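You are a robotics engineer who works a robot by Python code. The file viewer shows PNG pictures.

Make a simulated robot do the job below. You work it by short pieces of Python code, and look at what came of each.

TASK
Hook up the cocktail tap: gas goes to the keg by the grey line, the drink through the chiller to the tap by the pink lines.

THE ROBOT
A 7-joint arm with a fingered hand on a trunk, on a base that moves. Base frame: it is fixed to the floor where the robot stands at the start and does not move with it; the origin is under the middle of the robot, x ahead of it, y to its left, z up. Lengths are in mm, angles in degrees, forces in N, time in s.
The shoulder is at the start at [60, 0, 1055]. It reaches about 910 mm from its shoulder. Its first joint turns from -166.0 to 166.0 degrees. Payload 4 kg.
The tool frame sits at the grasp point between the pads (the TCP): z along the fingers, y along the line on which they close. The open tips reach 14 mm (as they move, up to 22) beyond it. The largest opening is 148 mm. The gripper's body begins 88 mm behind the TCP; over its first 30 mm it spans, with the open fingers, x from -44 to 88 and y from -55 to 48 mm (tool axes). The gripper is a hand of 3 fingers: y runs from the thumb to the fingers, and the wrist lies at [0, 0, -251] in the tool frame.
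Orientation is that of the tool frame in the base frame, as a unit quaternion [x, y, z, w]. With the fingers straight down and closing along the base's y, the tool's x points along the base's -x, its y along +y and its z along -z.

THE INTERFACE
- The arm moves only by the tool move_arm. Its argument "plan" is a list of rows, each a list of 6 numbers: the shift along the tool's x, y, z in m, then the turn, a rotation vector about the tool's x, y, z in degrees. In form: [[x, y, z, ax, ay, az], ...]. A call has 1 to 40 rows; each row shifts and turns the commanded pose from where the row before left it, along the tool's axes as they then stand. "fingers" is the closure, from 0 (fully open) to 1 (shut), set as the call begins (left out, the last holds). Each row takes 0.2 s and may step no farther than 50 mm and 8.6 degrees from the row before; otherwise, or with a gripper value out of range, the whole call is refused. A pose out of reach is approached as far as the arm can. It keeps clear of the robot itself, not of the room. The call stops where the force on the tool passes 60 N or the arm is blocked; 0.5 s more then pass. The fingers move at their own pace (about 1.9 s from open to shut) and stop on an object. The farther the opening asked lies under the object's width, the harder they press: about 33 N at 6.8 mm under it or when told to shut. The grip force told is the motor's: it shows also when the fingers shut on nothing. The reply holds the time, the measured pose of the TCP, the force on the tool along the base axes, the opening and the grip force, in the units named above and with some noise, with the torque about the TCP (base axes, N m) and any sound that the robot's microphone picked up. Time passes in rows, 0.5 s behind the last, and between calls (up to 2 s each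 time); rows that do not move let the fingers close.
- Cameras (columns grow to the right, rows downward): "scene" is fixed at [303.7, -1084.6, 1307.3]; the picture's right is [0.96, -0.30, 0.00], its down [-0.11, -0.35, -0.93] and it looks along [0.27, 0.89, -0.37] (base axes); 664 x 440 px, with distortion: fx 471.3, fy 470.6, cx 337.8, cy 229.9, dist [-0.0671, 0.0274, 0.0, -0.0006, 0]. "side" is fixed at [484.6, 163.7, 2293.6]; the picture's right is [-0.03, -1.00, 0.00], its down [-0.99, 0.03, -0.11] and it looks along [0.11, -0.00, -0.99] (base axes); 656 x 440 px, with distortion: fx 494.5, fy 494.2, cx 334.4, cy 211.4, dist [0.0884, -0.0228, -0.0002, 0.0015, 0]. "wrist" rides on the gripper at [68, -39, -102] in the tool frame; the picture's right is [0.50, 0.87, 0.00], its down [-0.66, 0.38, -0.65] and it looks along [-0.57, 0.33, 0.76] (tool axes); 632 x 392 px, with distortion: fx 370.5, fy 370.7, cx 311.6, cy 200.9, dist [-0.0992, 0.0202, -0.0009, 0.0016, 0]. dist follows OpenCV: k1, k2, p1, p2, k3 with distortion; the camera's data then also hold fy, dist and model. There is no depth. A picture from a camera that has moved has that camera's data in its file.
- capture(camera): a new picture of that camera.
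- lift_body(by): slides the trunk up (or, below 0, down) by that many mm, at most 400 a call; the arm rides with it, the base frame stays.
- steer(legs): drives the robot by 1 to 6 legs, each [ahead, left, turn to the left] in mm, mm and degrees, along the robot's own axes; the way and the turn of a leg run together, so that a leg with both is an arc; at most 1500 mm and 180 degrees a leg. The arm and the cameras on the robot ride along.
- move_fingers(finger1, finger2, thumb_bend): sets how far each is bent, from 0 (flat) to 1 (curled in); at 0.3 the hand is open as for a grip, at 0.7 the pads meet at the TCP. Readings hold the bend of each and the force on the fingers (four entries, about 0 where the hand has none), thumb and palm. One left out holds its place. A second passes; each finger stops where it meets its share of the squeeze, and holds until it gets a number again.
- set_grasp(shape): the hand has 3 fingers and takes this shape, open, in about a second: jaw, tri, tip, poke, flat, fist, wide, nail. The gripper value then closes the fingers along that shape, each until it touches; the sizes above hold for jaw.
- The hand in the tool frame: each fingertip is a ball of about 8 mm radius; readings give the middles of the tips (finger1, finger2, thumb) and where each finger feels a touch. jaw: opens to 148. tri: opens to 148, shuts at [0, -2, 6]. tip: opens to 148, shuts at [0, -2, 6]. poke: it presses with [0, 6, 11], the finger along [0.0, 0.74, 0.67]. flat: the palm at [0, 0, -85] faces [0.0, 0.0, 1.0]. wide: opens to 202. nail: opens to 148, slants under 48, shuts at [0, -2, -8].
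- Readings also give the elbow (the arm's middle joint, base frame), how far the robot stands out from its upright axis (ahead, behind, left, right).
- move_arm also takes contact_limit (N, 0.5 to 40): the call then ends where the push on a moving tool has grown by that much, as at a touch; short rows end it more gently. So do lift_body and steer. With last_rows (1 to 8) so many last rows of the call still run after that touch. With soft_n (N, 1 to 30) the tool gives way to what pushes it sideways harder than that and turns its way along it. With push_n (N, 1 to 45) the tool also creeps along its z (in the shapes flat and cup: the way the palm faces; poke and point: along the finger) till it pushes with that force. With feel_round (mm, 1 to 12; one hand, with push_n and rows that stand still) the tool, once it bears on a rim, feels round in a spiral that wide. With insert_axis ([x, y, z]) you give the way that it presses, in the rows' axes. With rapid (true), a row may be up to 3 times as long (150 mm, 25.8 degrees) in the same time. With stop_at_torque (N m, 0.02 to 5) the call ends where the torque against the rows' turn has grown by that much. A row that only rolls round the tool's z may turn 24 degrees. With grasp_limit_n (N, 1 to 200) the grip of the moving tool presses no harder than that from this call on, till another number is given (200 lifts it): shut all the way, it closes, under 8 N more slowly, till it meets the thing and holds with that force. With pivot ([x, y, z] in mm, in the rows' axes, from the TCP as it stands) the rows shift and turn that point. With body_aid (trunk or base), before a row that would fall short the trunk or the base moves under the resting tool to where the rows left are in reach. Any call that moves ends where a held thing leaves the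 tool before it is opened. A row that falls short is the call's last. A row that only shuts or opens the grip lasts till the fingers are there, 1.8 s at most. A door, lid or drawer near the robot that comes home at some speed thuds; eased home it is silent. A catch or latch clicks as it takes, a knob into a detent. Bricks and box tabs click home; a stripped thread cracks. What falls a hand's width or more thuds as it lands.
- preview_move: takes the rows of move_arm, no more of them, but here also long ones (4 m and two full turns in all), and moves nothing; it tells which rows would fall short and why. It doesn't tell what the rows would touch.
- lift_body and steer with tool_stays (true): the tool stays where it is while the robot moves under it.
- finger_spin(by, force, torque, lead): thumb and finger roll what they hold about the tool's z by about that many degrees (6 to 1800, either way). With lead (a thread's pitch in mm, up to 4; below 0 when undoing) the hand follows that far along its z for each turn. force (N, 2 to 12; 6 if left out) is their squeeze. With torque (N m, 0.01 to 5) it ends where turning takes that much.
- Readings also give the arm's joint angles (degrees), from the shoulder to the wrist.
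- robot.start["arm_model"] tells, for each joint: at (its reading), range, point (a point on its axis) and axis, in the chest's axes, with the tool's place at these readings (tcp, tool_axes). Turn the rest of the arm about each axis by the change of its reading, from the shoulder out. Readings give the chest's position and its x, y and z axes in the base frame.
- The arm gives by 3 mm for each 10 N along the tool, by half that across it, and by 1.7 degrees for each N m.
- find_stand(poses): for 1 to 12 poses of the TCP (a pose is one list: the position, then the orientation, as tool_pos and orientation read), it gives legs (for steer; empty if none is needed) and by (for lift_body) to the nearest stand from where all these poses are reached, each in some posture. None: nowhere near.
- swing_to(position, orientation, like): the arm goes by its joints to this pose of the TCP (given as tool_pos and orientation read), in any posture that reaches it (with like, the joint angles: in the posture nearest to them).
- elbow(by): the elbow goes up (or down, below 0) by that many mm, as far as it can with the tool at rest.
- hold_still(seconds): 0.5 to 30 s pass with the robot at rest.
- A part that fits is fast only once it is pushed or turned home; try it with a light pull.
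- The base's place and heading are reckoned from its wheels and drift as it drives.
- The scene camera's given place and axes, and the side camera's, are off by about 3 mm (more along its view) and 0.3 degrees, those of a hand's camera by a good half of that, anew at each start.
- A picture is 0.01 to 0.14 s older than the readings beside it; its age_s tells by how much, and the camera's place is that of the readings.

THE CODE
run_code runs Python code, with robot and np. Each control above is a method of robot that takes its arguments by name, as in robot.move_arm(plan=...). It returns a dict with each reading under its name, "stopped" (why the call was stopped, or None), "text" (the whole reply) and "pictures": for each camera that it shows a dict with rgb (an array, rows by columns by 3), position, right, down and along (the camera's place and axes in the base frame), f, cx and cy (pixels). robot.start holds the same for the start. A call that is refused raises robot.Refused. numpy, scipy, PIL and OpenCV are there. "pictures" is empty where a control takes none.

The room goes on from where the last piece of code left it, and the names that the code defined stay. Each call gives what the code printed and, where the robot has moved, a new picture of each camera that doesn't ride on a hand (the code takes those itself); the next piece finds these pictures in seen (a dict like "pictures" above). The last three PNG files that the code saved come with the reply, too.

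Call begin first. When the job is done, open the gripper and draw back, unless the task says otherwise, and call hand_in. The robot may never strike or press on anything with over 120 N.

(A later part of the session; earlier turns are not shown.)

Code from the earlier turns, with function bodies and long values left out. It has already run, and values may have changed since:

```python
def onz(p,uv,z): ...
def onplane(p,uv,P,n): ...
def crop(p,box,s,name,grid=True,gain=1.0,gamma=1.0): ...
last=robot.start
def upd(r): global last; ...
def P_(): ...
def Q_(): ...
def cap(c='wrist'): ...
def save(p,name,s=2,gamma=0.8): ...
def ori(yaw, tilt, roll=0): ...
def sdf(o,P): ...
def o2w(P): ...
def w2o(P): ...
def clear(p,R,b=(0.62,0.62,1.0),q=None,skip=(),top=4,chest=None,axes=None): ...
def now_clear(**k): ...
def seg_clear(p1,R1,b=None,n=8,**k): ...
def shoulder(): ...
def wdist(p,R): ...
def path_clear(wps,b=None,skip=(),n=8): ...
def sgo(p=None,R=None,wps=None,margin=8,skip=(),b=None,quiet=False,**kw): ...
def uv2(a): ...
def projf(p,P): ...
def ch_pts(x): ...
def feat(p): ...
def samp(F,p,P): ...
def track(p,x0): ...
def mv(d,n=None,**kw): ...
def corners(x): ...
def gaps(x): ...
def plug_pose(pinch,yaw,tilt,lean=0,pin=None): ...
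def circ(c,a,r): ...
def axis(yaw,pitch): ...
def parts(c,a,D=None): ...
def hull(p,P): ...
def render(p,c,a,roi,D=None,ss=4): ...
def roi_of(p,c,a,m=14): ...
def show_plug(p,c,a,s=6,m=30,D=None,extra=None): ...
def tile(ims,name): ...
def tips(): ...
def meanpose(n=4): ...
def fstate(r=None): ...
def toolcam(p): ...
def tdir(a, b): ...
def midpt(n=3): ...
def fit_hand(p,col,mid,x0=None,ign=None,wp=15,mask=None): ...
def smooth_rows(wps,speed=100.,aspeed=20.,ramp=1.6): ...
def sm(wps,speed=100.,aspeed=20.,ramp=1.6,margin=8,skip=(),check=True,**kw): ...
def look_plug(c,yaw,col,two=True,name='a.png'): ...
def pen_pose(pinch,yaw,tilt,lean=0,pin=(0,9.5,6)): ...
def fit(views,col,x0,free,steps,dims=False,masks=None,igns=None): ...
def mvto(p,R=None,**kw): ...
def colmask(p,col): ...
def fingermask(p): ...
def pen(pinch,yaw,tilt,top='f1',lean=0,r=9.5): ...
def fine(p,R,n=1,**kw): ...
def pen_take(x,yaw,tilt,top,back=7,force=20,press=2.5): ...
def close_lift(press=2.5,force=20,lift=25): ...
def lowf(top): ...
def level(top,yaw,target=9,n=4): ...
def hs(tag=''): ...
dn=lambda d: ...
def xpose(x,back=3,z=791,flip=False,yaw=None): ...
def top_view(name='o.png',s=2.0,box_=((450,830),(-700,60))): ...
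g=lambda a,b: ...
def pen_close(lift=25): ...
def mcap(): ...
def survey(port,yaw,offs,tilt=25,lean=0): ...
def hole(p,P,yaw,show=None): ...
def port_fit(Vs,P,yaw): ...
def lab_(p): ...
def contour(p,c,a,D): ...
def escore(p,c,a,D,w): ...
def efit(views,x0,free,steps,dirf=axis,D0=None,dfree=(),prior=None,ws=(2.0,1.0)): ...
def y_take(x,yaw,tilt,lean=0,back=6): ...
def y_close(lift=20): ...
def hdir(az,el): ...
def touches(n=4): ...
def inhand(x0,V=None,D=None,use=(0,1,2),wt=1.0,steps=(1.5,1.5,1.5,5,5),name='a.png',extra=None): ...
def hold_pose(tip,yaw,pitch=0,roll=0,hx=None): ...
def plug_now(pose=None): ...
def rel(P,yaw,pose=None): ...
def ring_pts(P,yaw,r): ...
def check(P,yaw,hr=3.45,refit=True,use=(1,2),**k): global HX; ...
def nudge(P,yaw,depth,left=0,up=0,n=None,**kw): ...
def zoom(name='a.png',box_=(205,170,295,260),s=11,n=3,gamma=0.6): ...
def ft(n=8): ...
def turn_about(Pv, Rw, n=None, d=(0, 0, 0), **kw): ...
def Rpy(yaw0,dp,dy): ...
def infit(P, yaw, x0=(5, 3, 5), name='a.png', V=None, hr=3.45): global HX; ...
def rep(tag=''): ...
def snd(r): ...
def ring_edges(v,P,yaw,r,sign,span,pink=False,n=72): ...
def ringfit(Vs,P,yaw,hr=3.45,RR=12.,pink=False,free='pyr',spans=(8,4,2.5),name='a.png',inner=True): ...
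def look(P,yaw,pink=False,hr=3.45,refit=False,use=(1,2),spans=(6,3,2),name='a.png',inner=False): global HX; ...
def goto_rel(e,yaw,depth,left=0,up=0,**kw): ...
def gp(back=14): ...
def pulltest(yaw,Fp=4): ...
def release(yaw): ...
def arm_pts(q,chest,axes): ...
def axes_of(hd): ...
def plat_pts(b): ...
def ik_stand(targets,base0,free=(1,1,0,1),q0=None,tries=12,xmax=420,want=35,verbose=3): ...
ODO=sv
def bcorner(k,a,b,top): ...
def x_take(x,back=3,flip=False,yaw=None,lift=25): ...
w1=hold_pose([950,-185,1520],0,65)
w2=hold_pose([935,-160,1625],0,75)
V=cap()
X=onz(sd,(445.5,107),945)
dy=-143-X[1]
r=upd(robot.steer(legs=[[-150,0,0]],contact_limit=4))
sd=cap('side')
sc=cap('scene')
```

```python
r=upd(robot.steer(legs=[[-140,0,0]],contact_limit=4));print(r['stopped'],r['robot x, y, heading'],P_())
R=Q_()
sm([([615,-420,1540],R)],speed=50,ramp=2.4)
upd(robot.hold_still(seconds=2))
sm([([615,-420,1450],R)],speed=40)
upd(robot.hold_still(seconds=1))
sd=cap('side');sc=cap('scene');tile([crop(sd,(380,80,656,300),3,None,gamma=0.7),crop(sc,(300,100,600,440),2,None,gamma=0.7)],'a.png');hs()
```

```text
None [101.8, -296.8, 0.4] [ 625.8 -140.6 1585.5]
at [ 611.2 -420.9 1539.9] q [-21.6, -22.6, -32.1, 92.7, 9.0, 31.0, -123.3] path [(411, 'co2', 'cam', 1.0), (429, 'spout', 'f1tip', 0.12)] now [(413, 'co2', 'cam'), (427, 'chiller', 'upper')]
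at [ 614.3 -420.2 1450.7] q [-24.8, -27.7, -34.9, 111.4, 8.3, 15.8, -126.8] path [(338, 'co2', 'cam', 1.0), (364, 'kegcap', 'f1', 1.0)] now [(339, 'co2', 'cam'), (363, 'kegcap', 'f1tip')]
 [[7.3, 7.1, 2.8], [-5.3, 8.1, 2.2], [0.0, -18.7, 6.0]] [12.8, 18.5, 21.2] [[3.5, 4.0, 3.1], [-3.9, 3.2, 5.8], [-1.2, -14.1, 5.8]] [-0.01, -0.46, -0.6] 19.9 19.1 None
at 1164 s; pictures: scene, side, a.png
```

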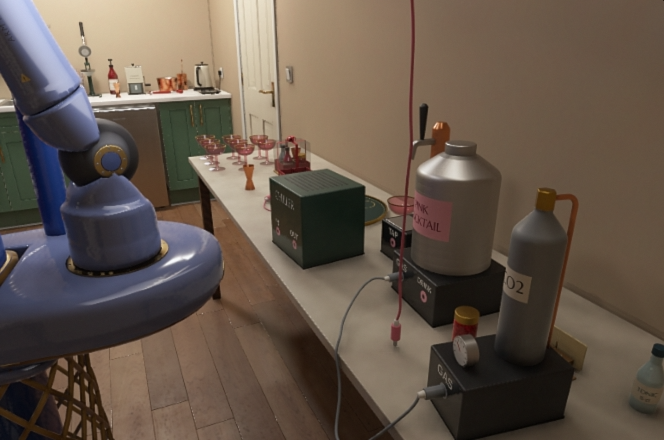

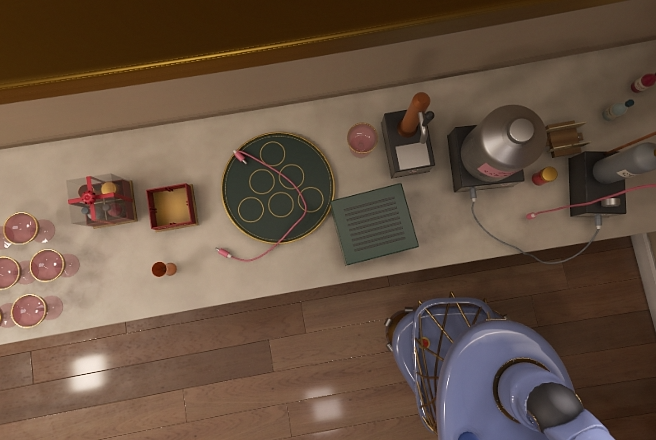

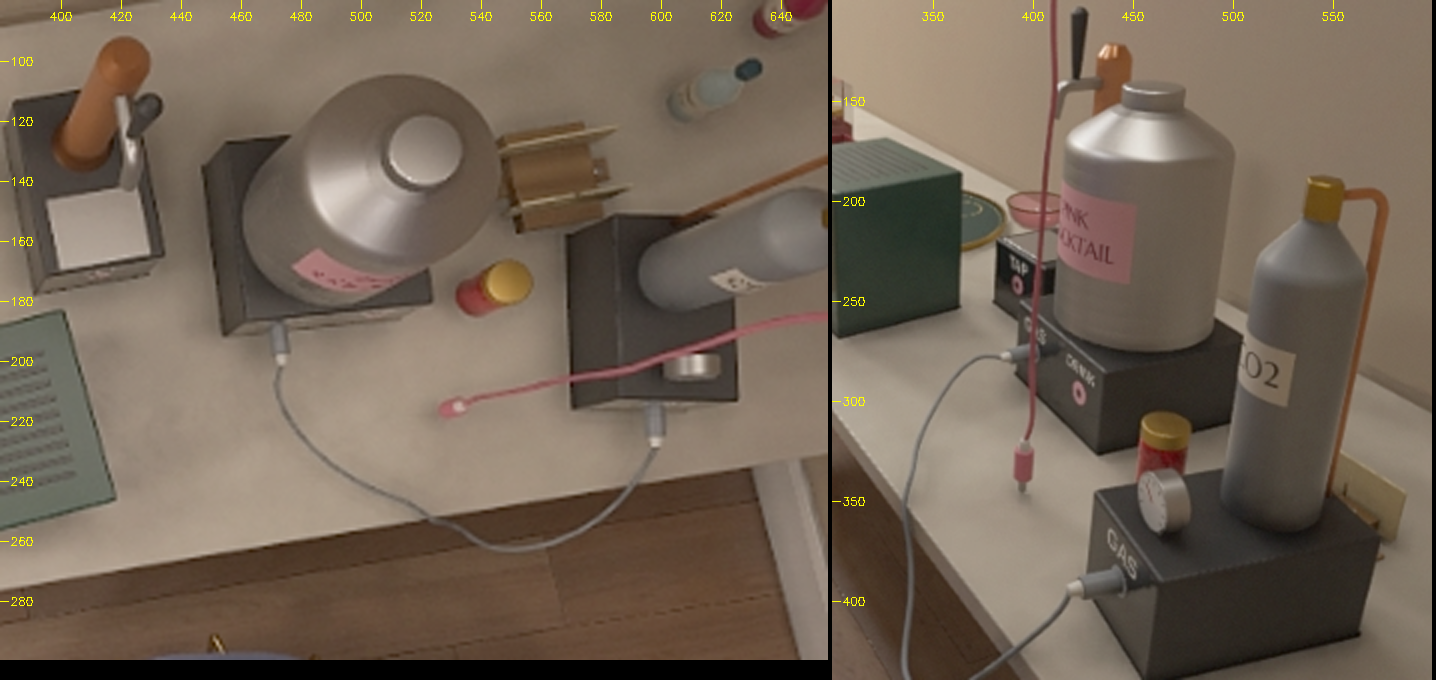

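```python
sm([([615,-418,1432],R),([615,-375,1390],R)],speed=30)
w=hold_pose([650,-270,1240],0,45)
sm([w],speed=60)
sd=cap('side');sc=cap('scene');tile([crop(sd,(380,80,656,300),3,None,gamma=0.7),crop(sc,(300,100,600,440),2,None,gamma=0.7)],'a.png');hs()
```

```text
at [ 616.8 -375.4 1389.3] q [-20.1, -27.6, -27.1, 124.4, 8.0, 3.6, -123.0] path [(298, 'kegcap', 'f1tip', 2.0), (310, 'co2', 'thtip', 2.0)] now [(297, 'kegcap', 'f1tip'), (308, 'co2', 'thtip')]
at [ 615.9 -264.2 1216.7] q [13.2, -13.4, 16.6, 126.6, -0.8, 19.0, -96.8] path [(163, 'keg2', 'f1tip', 1.0), (163, 'kegcap', 'thtip', 1.0)] now [(162, 'keg2', 'f1tip'), (162, 'kegcap', 'thtip')]
 [[7.3, 7.1, 2.8], [-4.8, 7.8, 0.7], [0.0, -18.7, 6.0]] [10.8, 19.7, 21.9] [[2.4, 3.8, 2.9], [-4.4, 2.8, 5.9], [-1.0, -14.0, 7.0]] None 19.9 19.1 None
at 1175 s; pictures: scene, side, a.png
```

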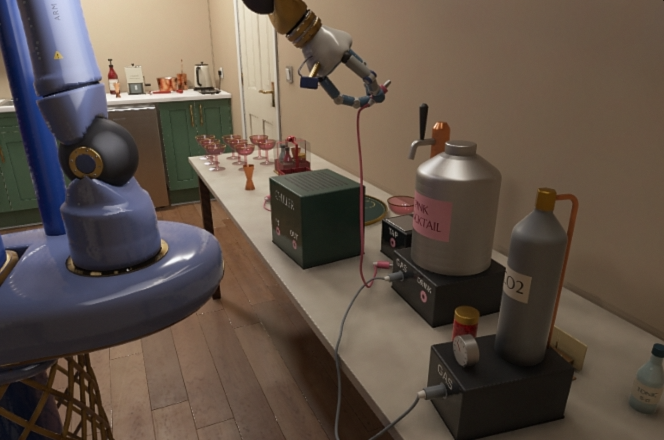

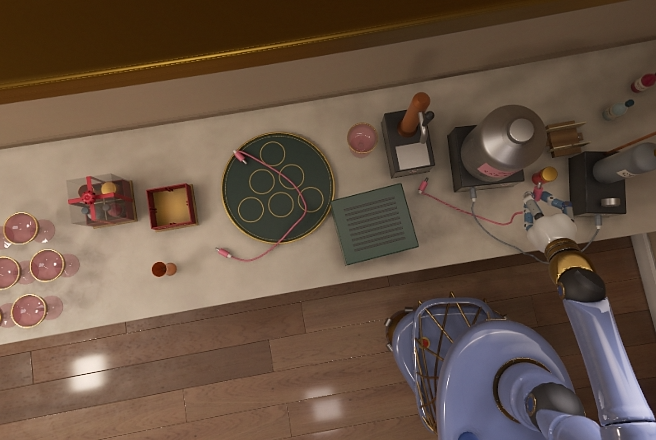

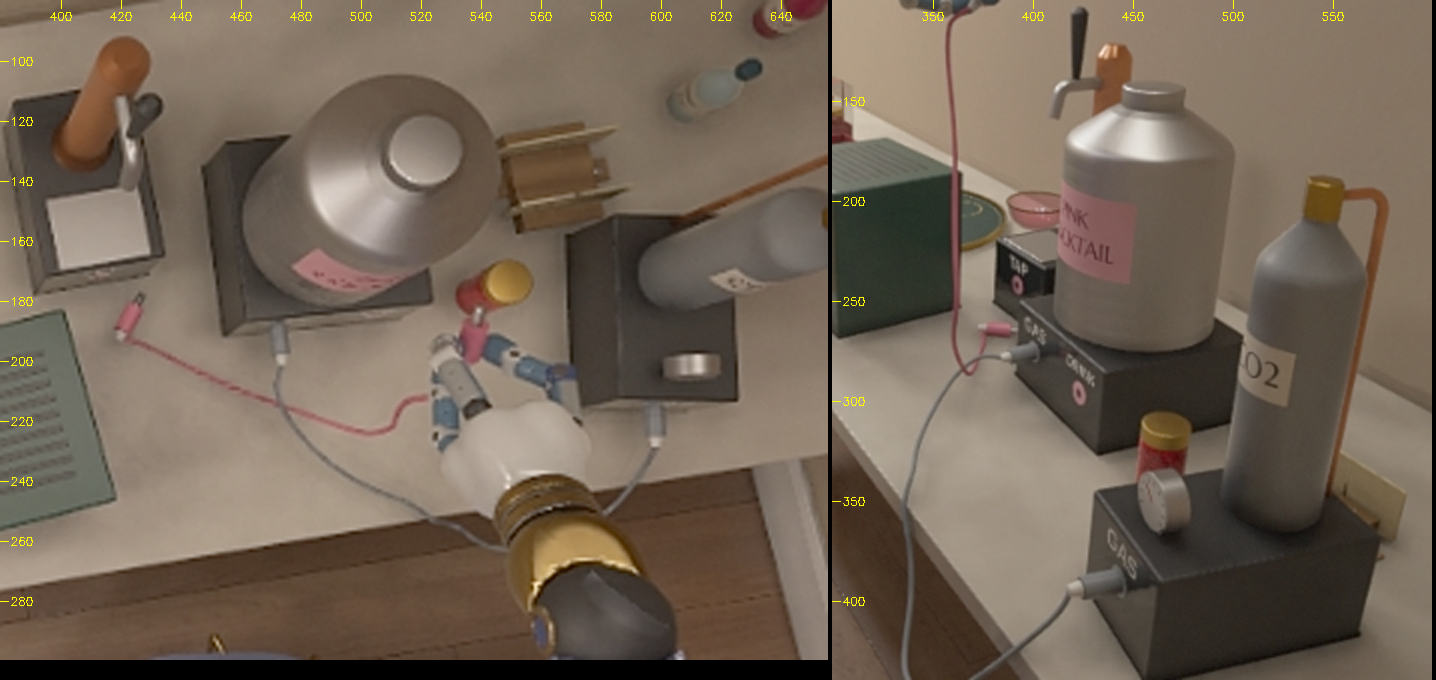

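```python
def avg(c,n=4):
    ps=[cap(c) for i in range(n)];p=ps[-1];p['rgb']=np.mean([q['rgb'].astype(float) for q in ps],0).astype(np.uint8);return p
sd=avg('side');sc=avg('scene')
tile([crop(sd,(440,180,520,250),10,None,gamma=0.7),crop(sc,(340,240,420,310),10,None,gamma=0.7)],'a.png')
V=cap();save(V,'b.png',2)
print(onz(sd,(423,185),789.5))
```

```text
[ 730.61 -116.47  789.5 ]
at 1175 s; pictures: a.png, b.png
```

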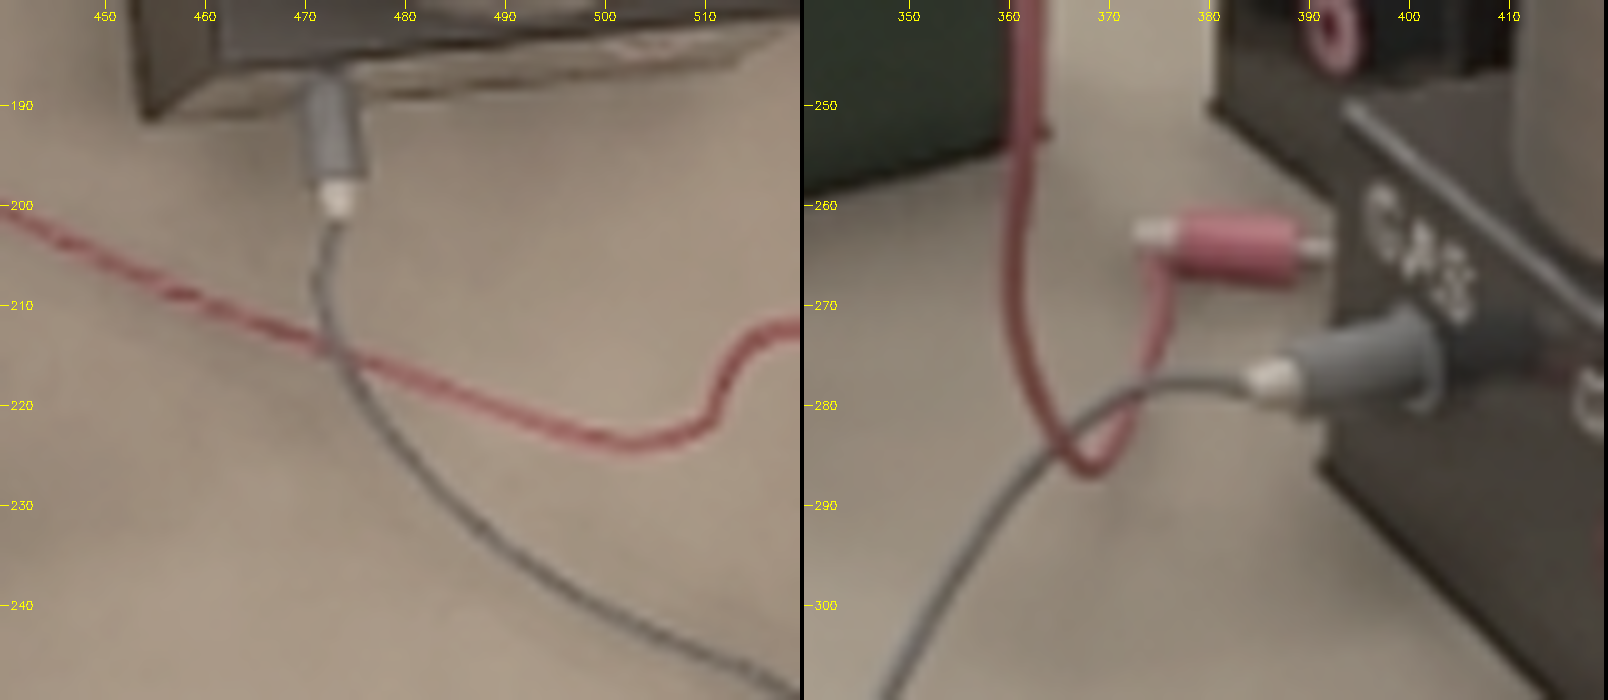

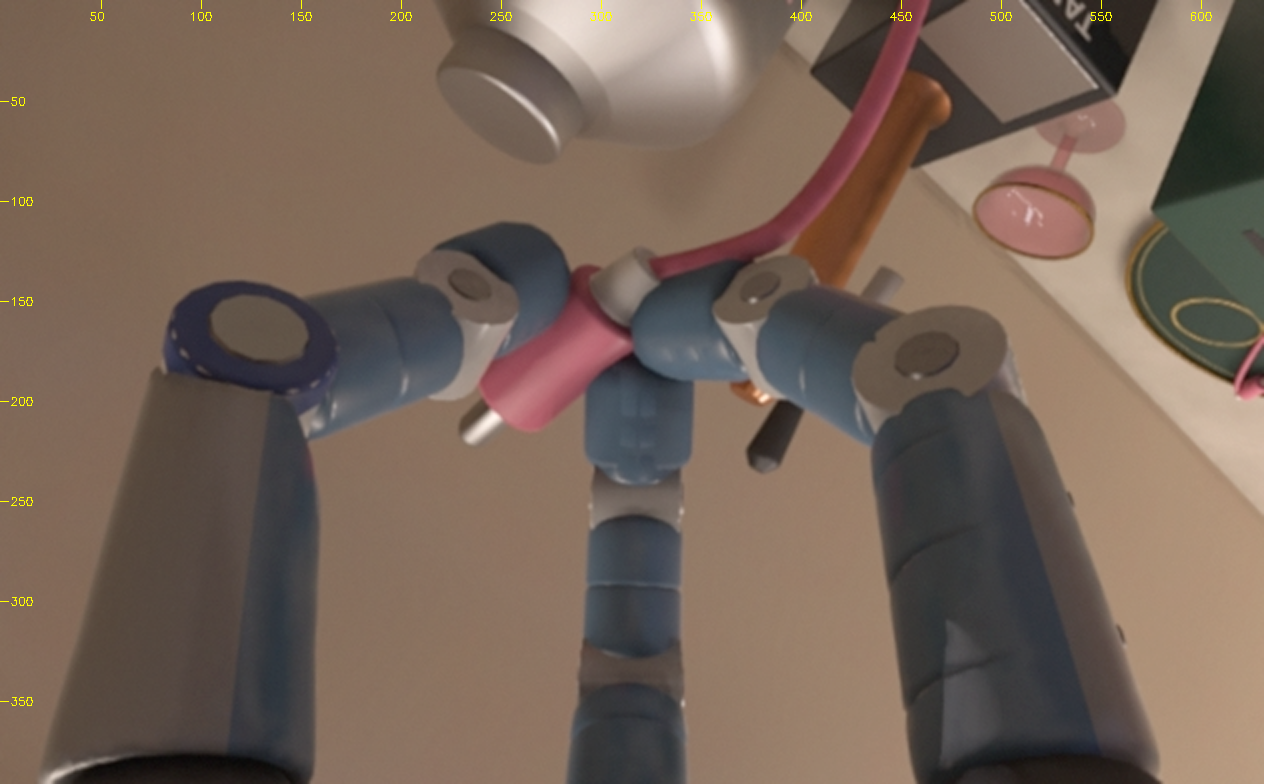

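```python
def both(name='a.png',b1=(330,100,640,300),b2=(290,140,560,440)):
    sd=cap('side');sc=cap('scene');tile([crop(sd,b1,3.5,None,gamma=0.7),crop(sc,b2,2.4,None,gamma=0.7)],name);return sd,sc
sm([hold_pose([635,-450,1165],0,35)],speed=50);both('a.png')
sm([hold_pose([590,-530,1050],0,25)],speed=50);both('b.png');hs()
```

```text
at [ 595.3 -444.3 1147.1] q [1.6, -2.1, -26.0, 123.5, 33.3, 28.7, -155.6] path [(138, 'co2', 'th', 1.0), (154, 'keg', 'f1tip', 0.38)] now [(139, 'co2', 'th'), (181, 'keg', 'f2tip')]
at [ 549.3 -524.2 1039.2] q [44.1, 11.8, 4.3, 123.8, 36.1, 27.8, -171.9] path [(130, 'gauge', 'thtip', 1.0), (132, 'co2', 'th', 0.38)] now [(129, 'gauge', 'thtip'), (136, 'co2', 'thtip')]
 [[7.3, 7.1, 2.8], [-4.8, 7.8, 0.7], [0.0, -18.7, 6.0]] [9.0, 20.5, 21.9] [[3.3, 4.1, 2.9], [-4.0, 3.6, 6.8], [-1.0, -14.0, 6.1]] None 20.3 19.1 None
at 1185 s; pictures: scene, side, a.png, b.png
```

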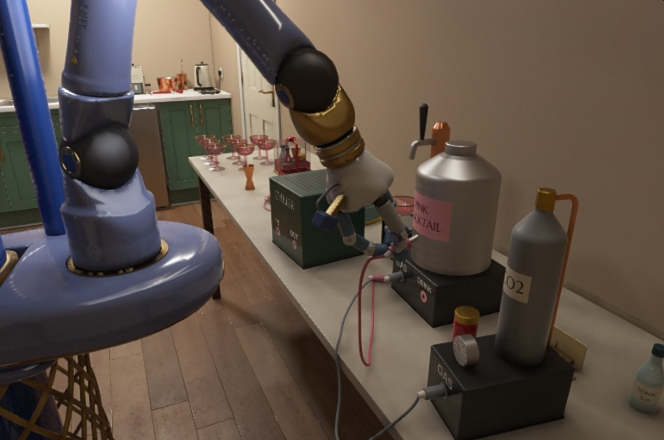

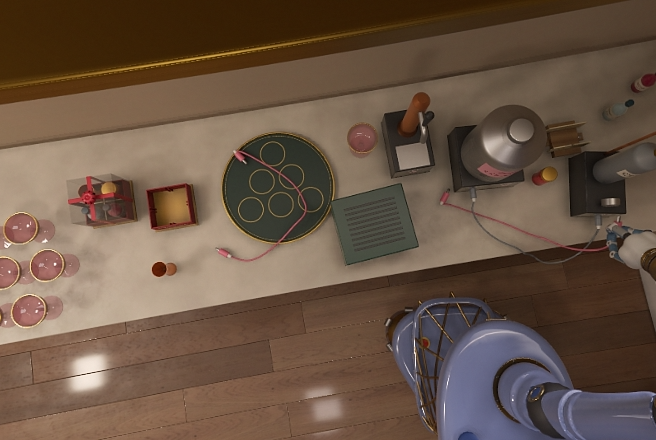

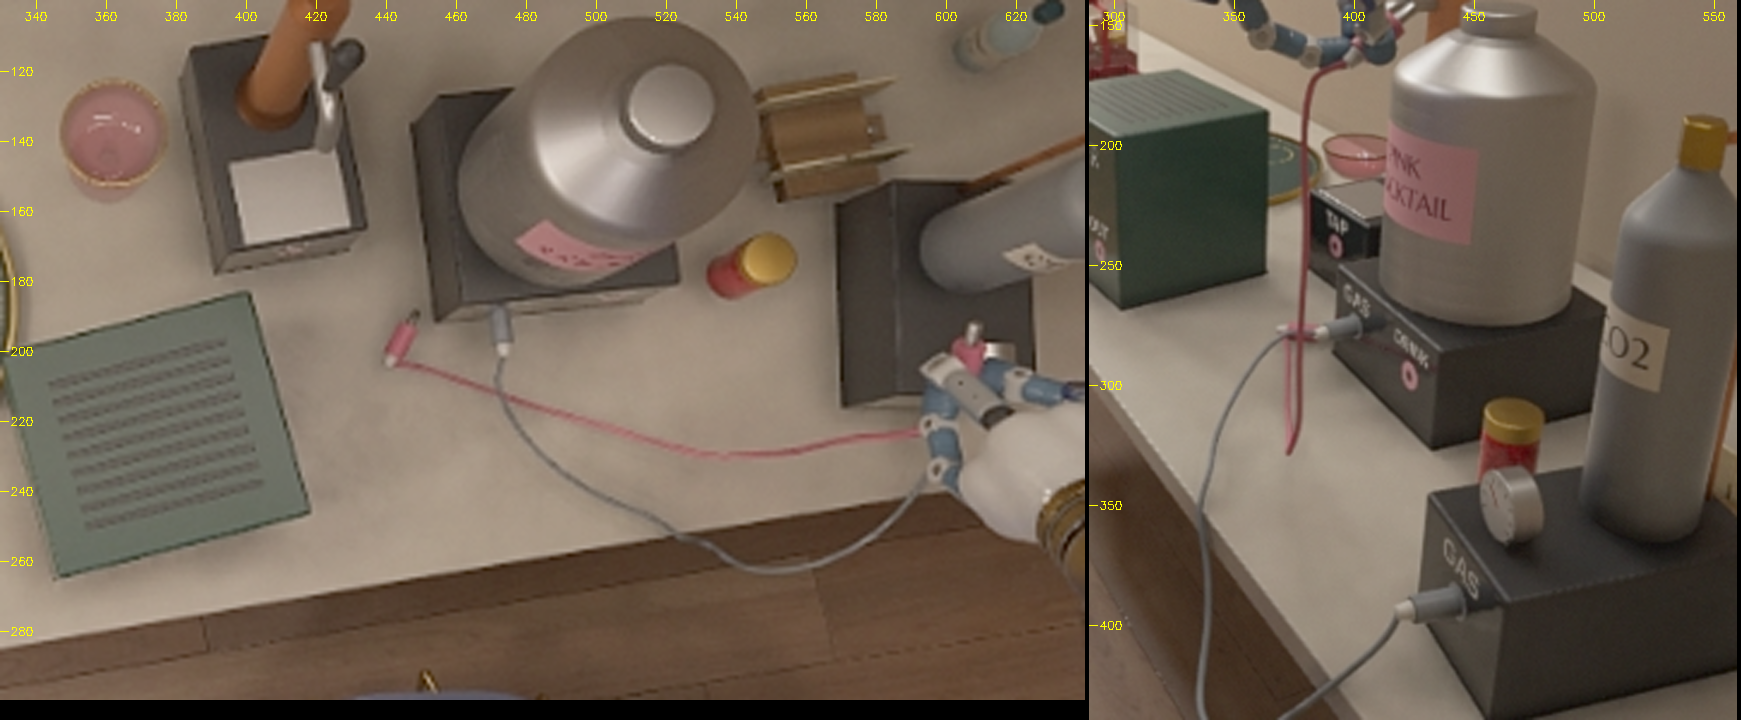

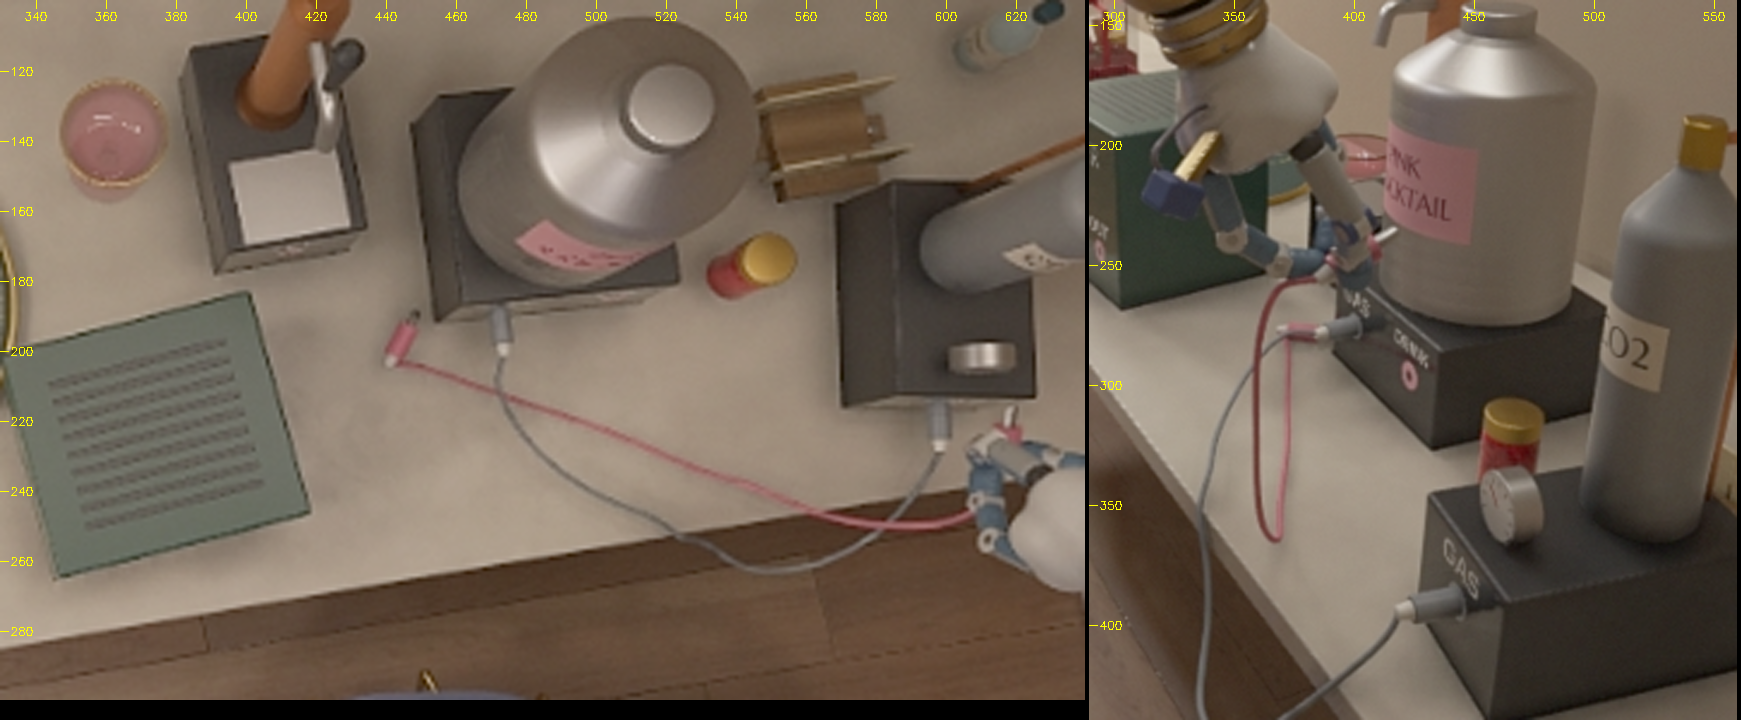

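```python
PD=w2o(np.array([716,-345,830.]));YD=3.8
HX=inhand(np.array([-12,-8,8,192,2.]),name=None,use=(1,2),steps=(2,1.5,1.5,4,4))
sm([hold_pose([640,-485,960],0,20),hold_pose([665,-430,890],2,15)],speed=40);both('a.png')
sm([hold_pose(PD-uv2(YD)*40+[0,0,4],YD+3,12)],speed=40);both('b.png');hs()
V=cap();save(V,'c.png',2)
```

```text
in hand [-12.14  -7.31   8.79 190.8   -0.69] score 137.7 tip [-41.9  -12.99   8.42] touch s,r [(-16.9, 10.3), (-10.0, 8.7), (-9.4, 9.5)]
at [ 620.1 -426.3  889.2] q [16.3, 36.5, -3.3, 114.4, 24.2, 17.2, -143.7] path [(71, 'co2base', 'thtip', 1.38), (77, 'gauge', 'th', 1.0)] now [(76, 'co2base', 'th'), (84, 'jar', 'thtip')]
at [ 630.3 -338.4  834. ] q [4.5, 44.4, -3.3, 112.5, 23.4, 13.0, -136.0] path [(37, 'table', 'f1tip', 1.0), (56, 'kegbase', 'f2', 1.0)] now [(38, 'table', 'f1tip'), (55, 'kegbase', 'f2')]
 [[7.3, 7.1, 2.8], [-4.9, 7.3, 0.7], [0.0, -18.7, 6.0]] [8.0, 20.5, 21.2] [[2.6, 3.5, 3.0], [-4.3, 2.6, 6.5], [-1.5, -14.3, 6.0]] None 20.0 19.1 None
at 1199 s; pictures: scene, side, a.png, b.png, c.png
```

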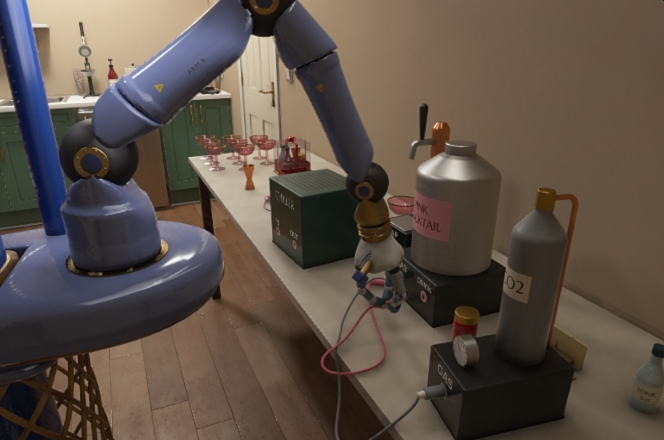

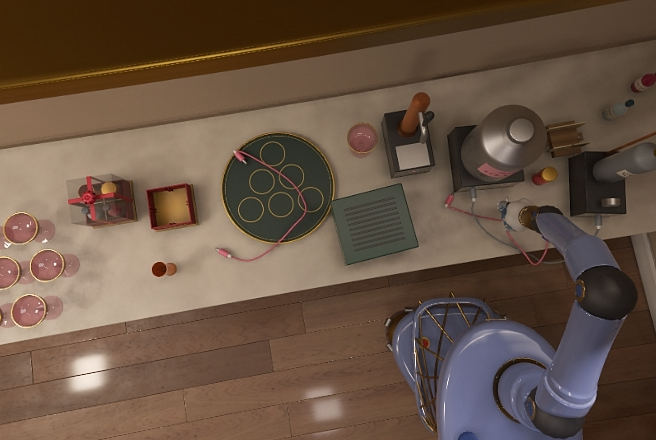

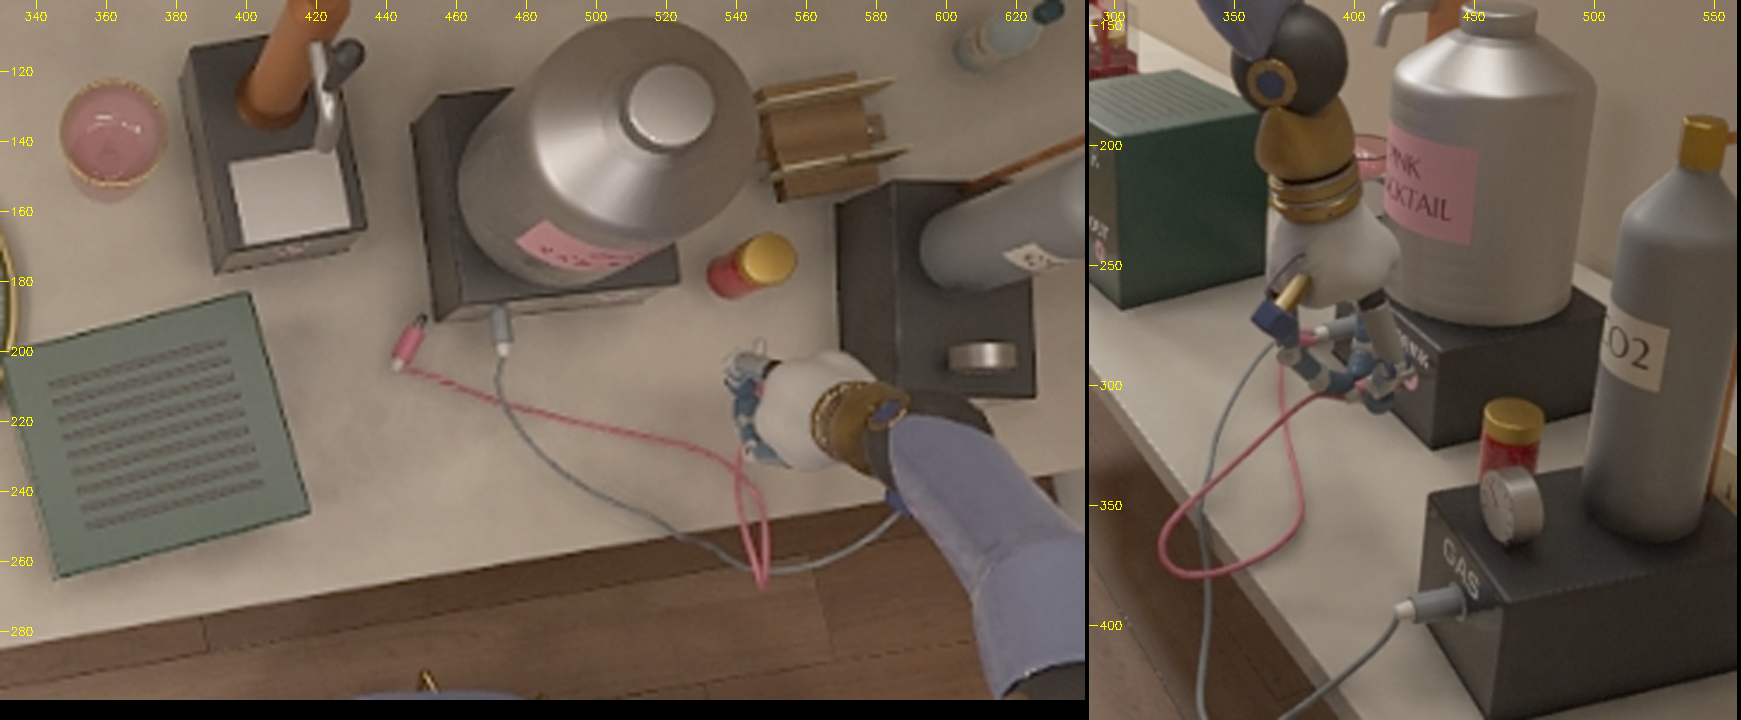

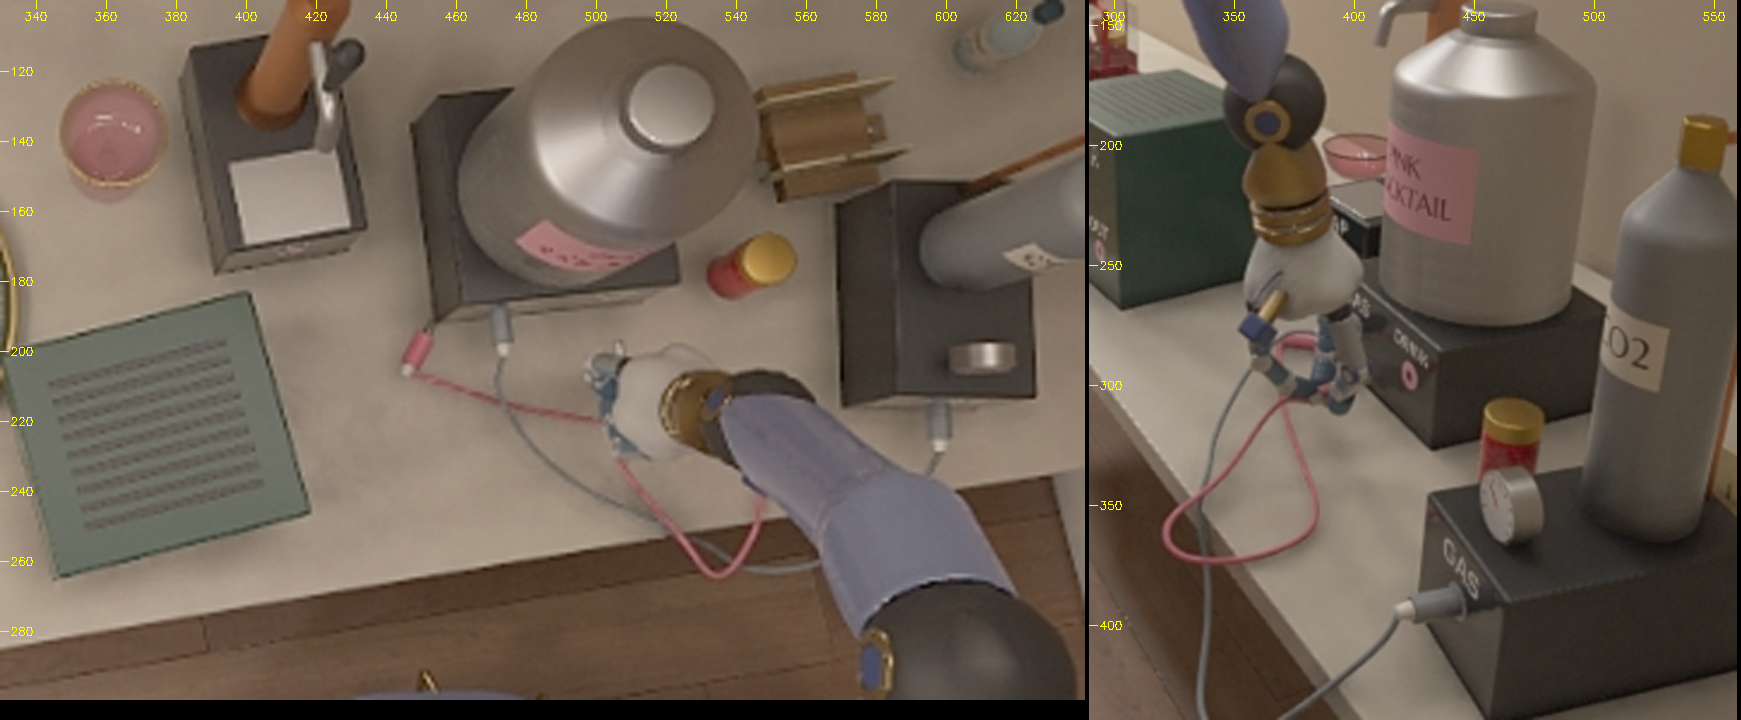

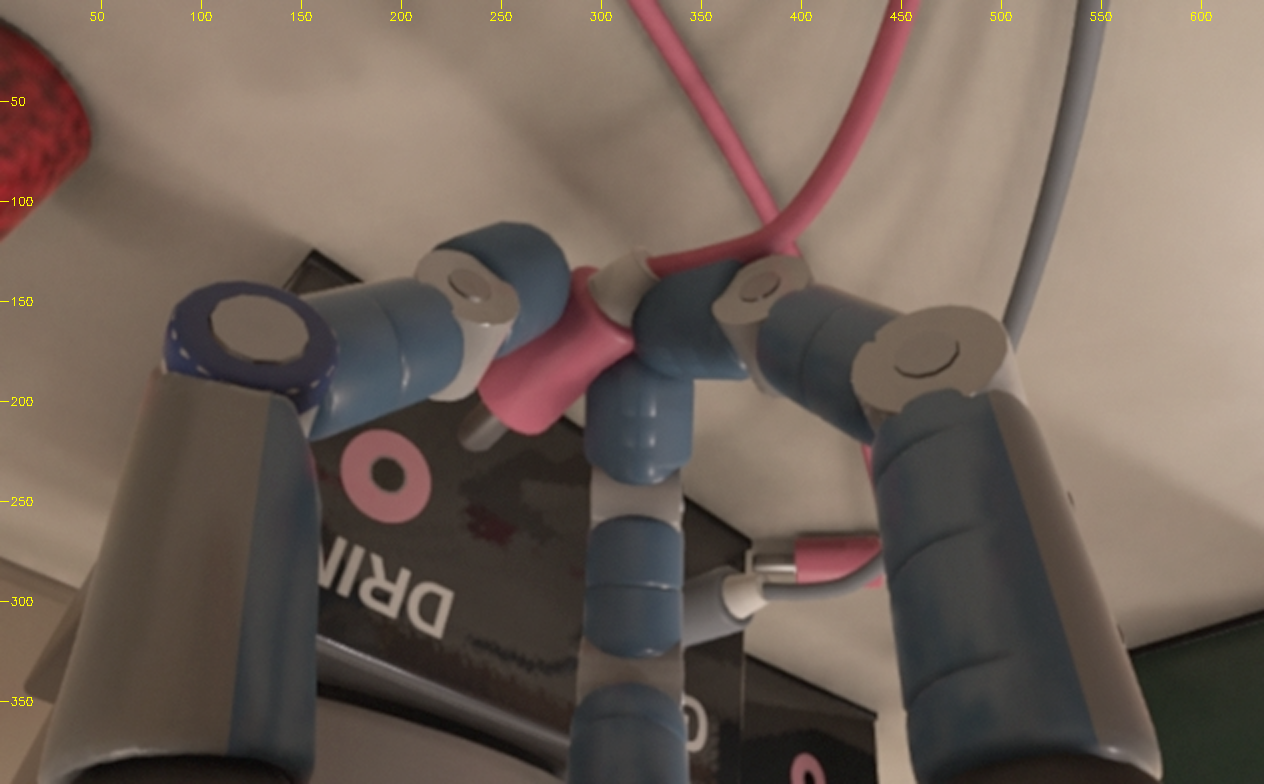

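```python
Vs=[mcap()]
for d in [uv2(YD+90)*-20+[0,0,-6],uv2(YD)*18+uv2(YD+90)*10+[0,0,-8],uv2(YD+90)*10+[0,0,10]]:
    r=mv(d,6,contact_limit=5);Vs.append(mcap())
P0=onplane(Vs[0],(193,238),PD,uv2(YD));print(P0)
Pm,ym=ringfit(Vs,P0,YD,hr=4.45,RR=12.5,pink=True)
for v in Vs:
    Pk,_=ringfit([v],Pm,YD,hr=4.45,RR=13,pink=True,free='p',name=None,spans=(5,3,2));Pk,_=ringfit([v],Pm,YD,hr=4.45,RR=12,pink=True,free='p',name=None,spans=(5,3,2))
```

```text
[ 714.26 -337.1   828.19]
ring [ 711.93 -337.72  828.98    3.64   12.19    4.87] med 0.22 [71, 18, 72, 16, 72, 24, 72, 21]
ring [ 723.18 -333.63  822.18    3.8    13.      5.03] med 0.06 [72, 13]
ring [ 710.5  -338.58  829.96    3.8    12.      4.89] med 0.08 [72, 24]
ring [ 722.99 -331.29  822.1     3.8    13.      5.1 ] med 0.06 [72, 19]
ring [ 710.39 -337.85  829.43    3.8    12.      4.85] med 0.06 [72, 24]
ring [ 720.75 -333.36  823.66    3.8    13.      5.04] med 0.06 [72, 11]
ring [ 709.64 -339.    830.29    3.8    12.      4.88] med 0.06 [72, 24]
ring [ 721.35 -333.14  823.21    3.8    13.      5.  ] med 0.06 [72, 9]
ring [ 710.06 -337.97  830.71    3.8    12.      4.9 ] med 0.09 [72, 24]
at 1213 s; pictures: scene, side, a.png
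```

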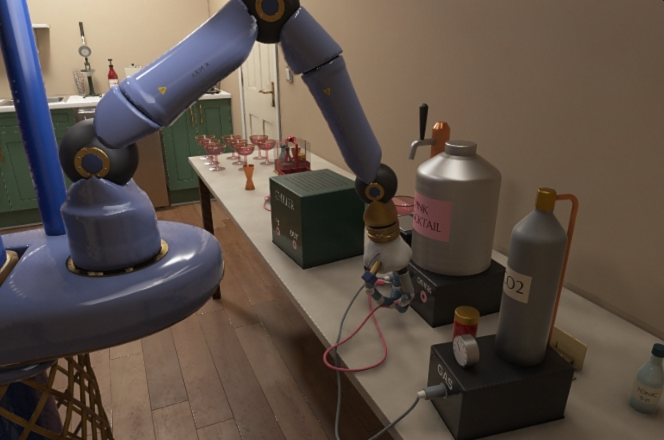

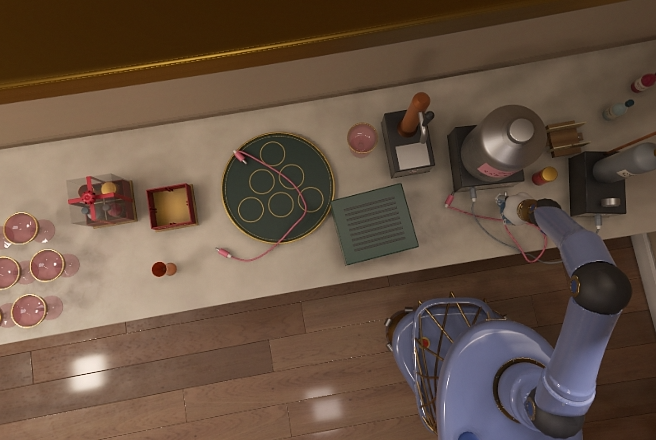

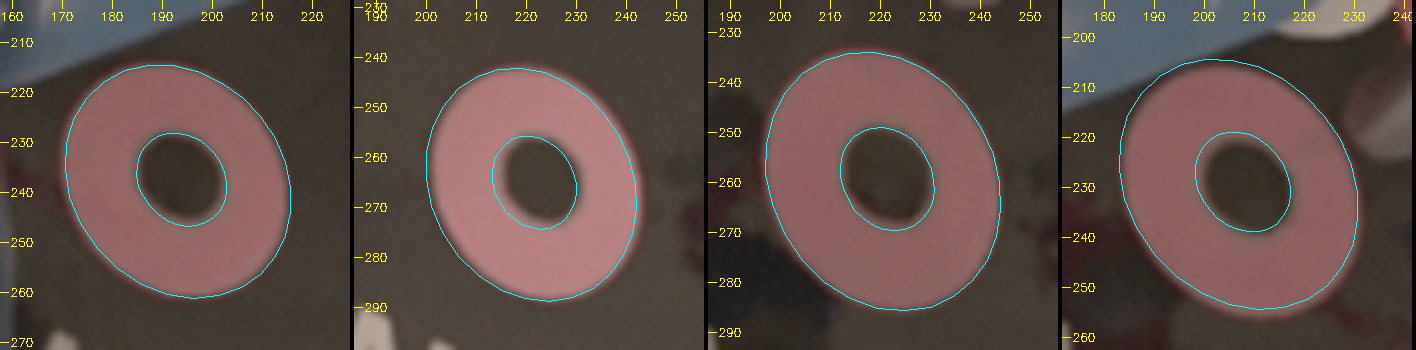

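```python
PD=np.array([710.1,-338.3,830.1]);ODO[0]=np.array([7.,-6,0])
def need(P,yaw,back=10):
    for el in (5,12,18,24,30):
        a0=hdir(*HX[3:5]);g_=HX[:3]-a0*back;hx=np.r_[g_+hdir(HX[3],el)*back,HX[3],el]
        print(el,[clear(*hold_pose(P+uv2(yaw)*dep,yaw,0,0,hx),last['bend'],top=2) for dep in (5,15.3)])
need(PD,YD)
Pn,e=look(PD,YD,pink=True,hr=4.8,refit=True,name=None)
goto_rel(e,YD,-9,contact_limit=3)
Pn,e=look(Pn,YD,pink=True,hr=4.8);print(now_clear())
```

```text
5 [[(8, 'keg', 'f2'), (8, 'kegbase', 'f2')], [(-2, 'keg', 'f2'), (-2, 'kegbase', 'f2')]]
12 [[(13, 'kegbase', 'f2'), (15, 'keg', 'f2')], [(3, 'kegbase', 'f2'), (5, 'keg', 'f2')]]
18 [[(18, 'kegbase', 'f2'), (20, 'keg', 'f2')], [(8, 'kegbase', 'f2'), (10, 'keg', 'f2')]]
24 [[(23, 'kegbase', 'f2'), (26, 'keg', 'f2')], [(13, 'kegbase', 'f2'), (16, 'keg', 'f2')]]
30 [[(27, 'kegbase', 'f2'), (32, 'keg', 'f2')], [(17, 'kegbase', 'f2'), (22, 'keg', 'f2')]]
ring [ 710.27 -337.91  830.69    3.8    12.      4.8 ] med 0.06 [72]
in hand [-12.74  -7.3    9.37 191.03  -1.64] score 138.1 tip [-42.47 -13.1    8.5 ] touch s,r [(-17.3, 10.7), (-10.2, 8.6), (-10.2, 9.5)]
{'depth': -17.4, 'left': 3.0, 'up': 0.7, 'dyaw': 2.6, 'pitch': 13.1}
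move [ 8.58 -2.44 -0.7 ] None
ring [ 709.43 -339.03  830.2     3.8    12.      4.8 ] med 0.06 [65]
{'depth': -9.2, 'left': -0.1, 'up': 0.0, 'dyaw': 2.6, 'pitch': 13.1}
[(25, 'kegbase', 'f2'), (31, 'keg', 'f2'), (33, 'table', 'f1tip'), (45, 'keg2', 'f2')]
at 1221 s; pictures: scene, side, a.png
```

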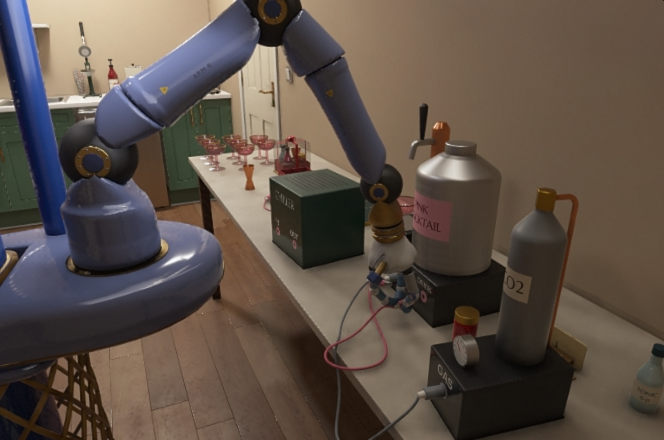

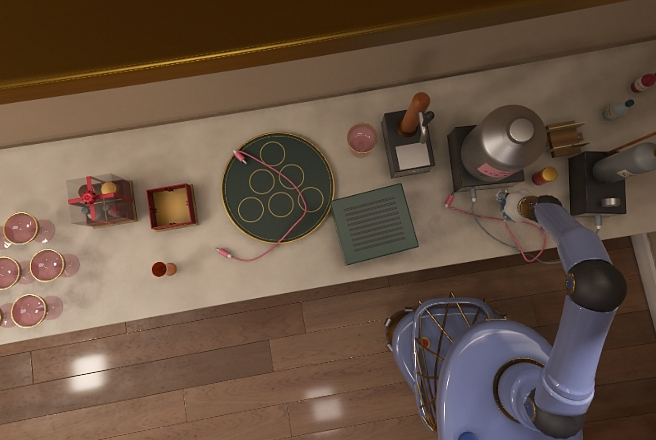

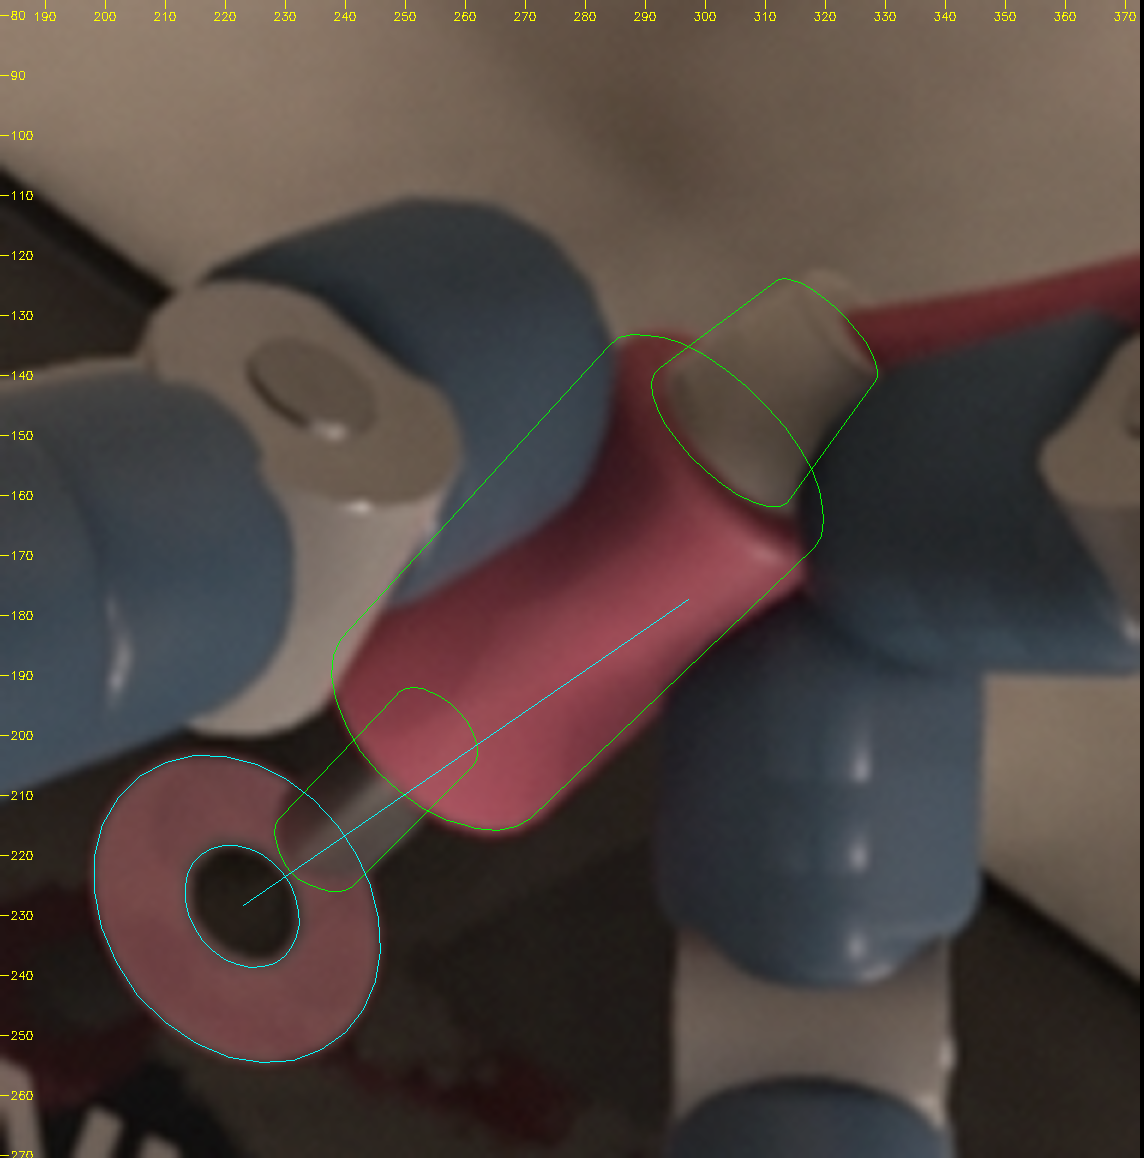

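```python
f0=ft(4)
r=mv(uv2(YD)*15.5+[0,0,0.5],16,contact_limit=3);rep('enter')
Pn,e=look(Pn+0,YD,pink=True,hr=4.8,spans=(3,2));print(now_clear())
```

```text
enter None [ 670.6 -337.9  828.6] F [-3.15 -0.15 -0.35] T [-28.  50.  -5.]
 [[6.7, 8.5, 3.8], [-4.8, 8.4, 1.0], [0.1, -18.2, 6.3]] [7.8, 20.6, 20.5] [[3.0, 4.3, 3.0], [-4.2, 3.1, 7.7], [-0.8, -14.0, 5.5]] [-2.84, 0.39, -0.9] 19.5 19.0 None
ring [ 711.15 -338.14  829.21    3.8    12.      4.8 ] med 0.06 [51]
{'depth': 4.7, 'left': 0.4, 'up': -0.3, 'dyaw': 2.7, 'pitch': 13.0}
[(10, 'kegbase', 'f2'), (15, 'keg', 'f2'), (29, 'keg2', 'f2'), (32, 'table', 'f1tip')]
at 1232 s; pictures: scene, side, a.png
```

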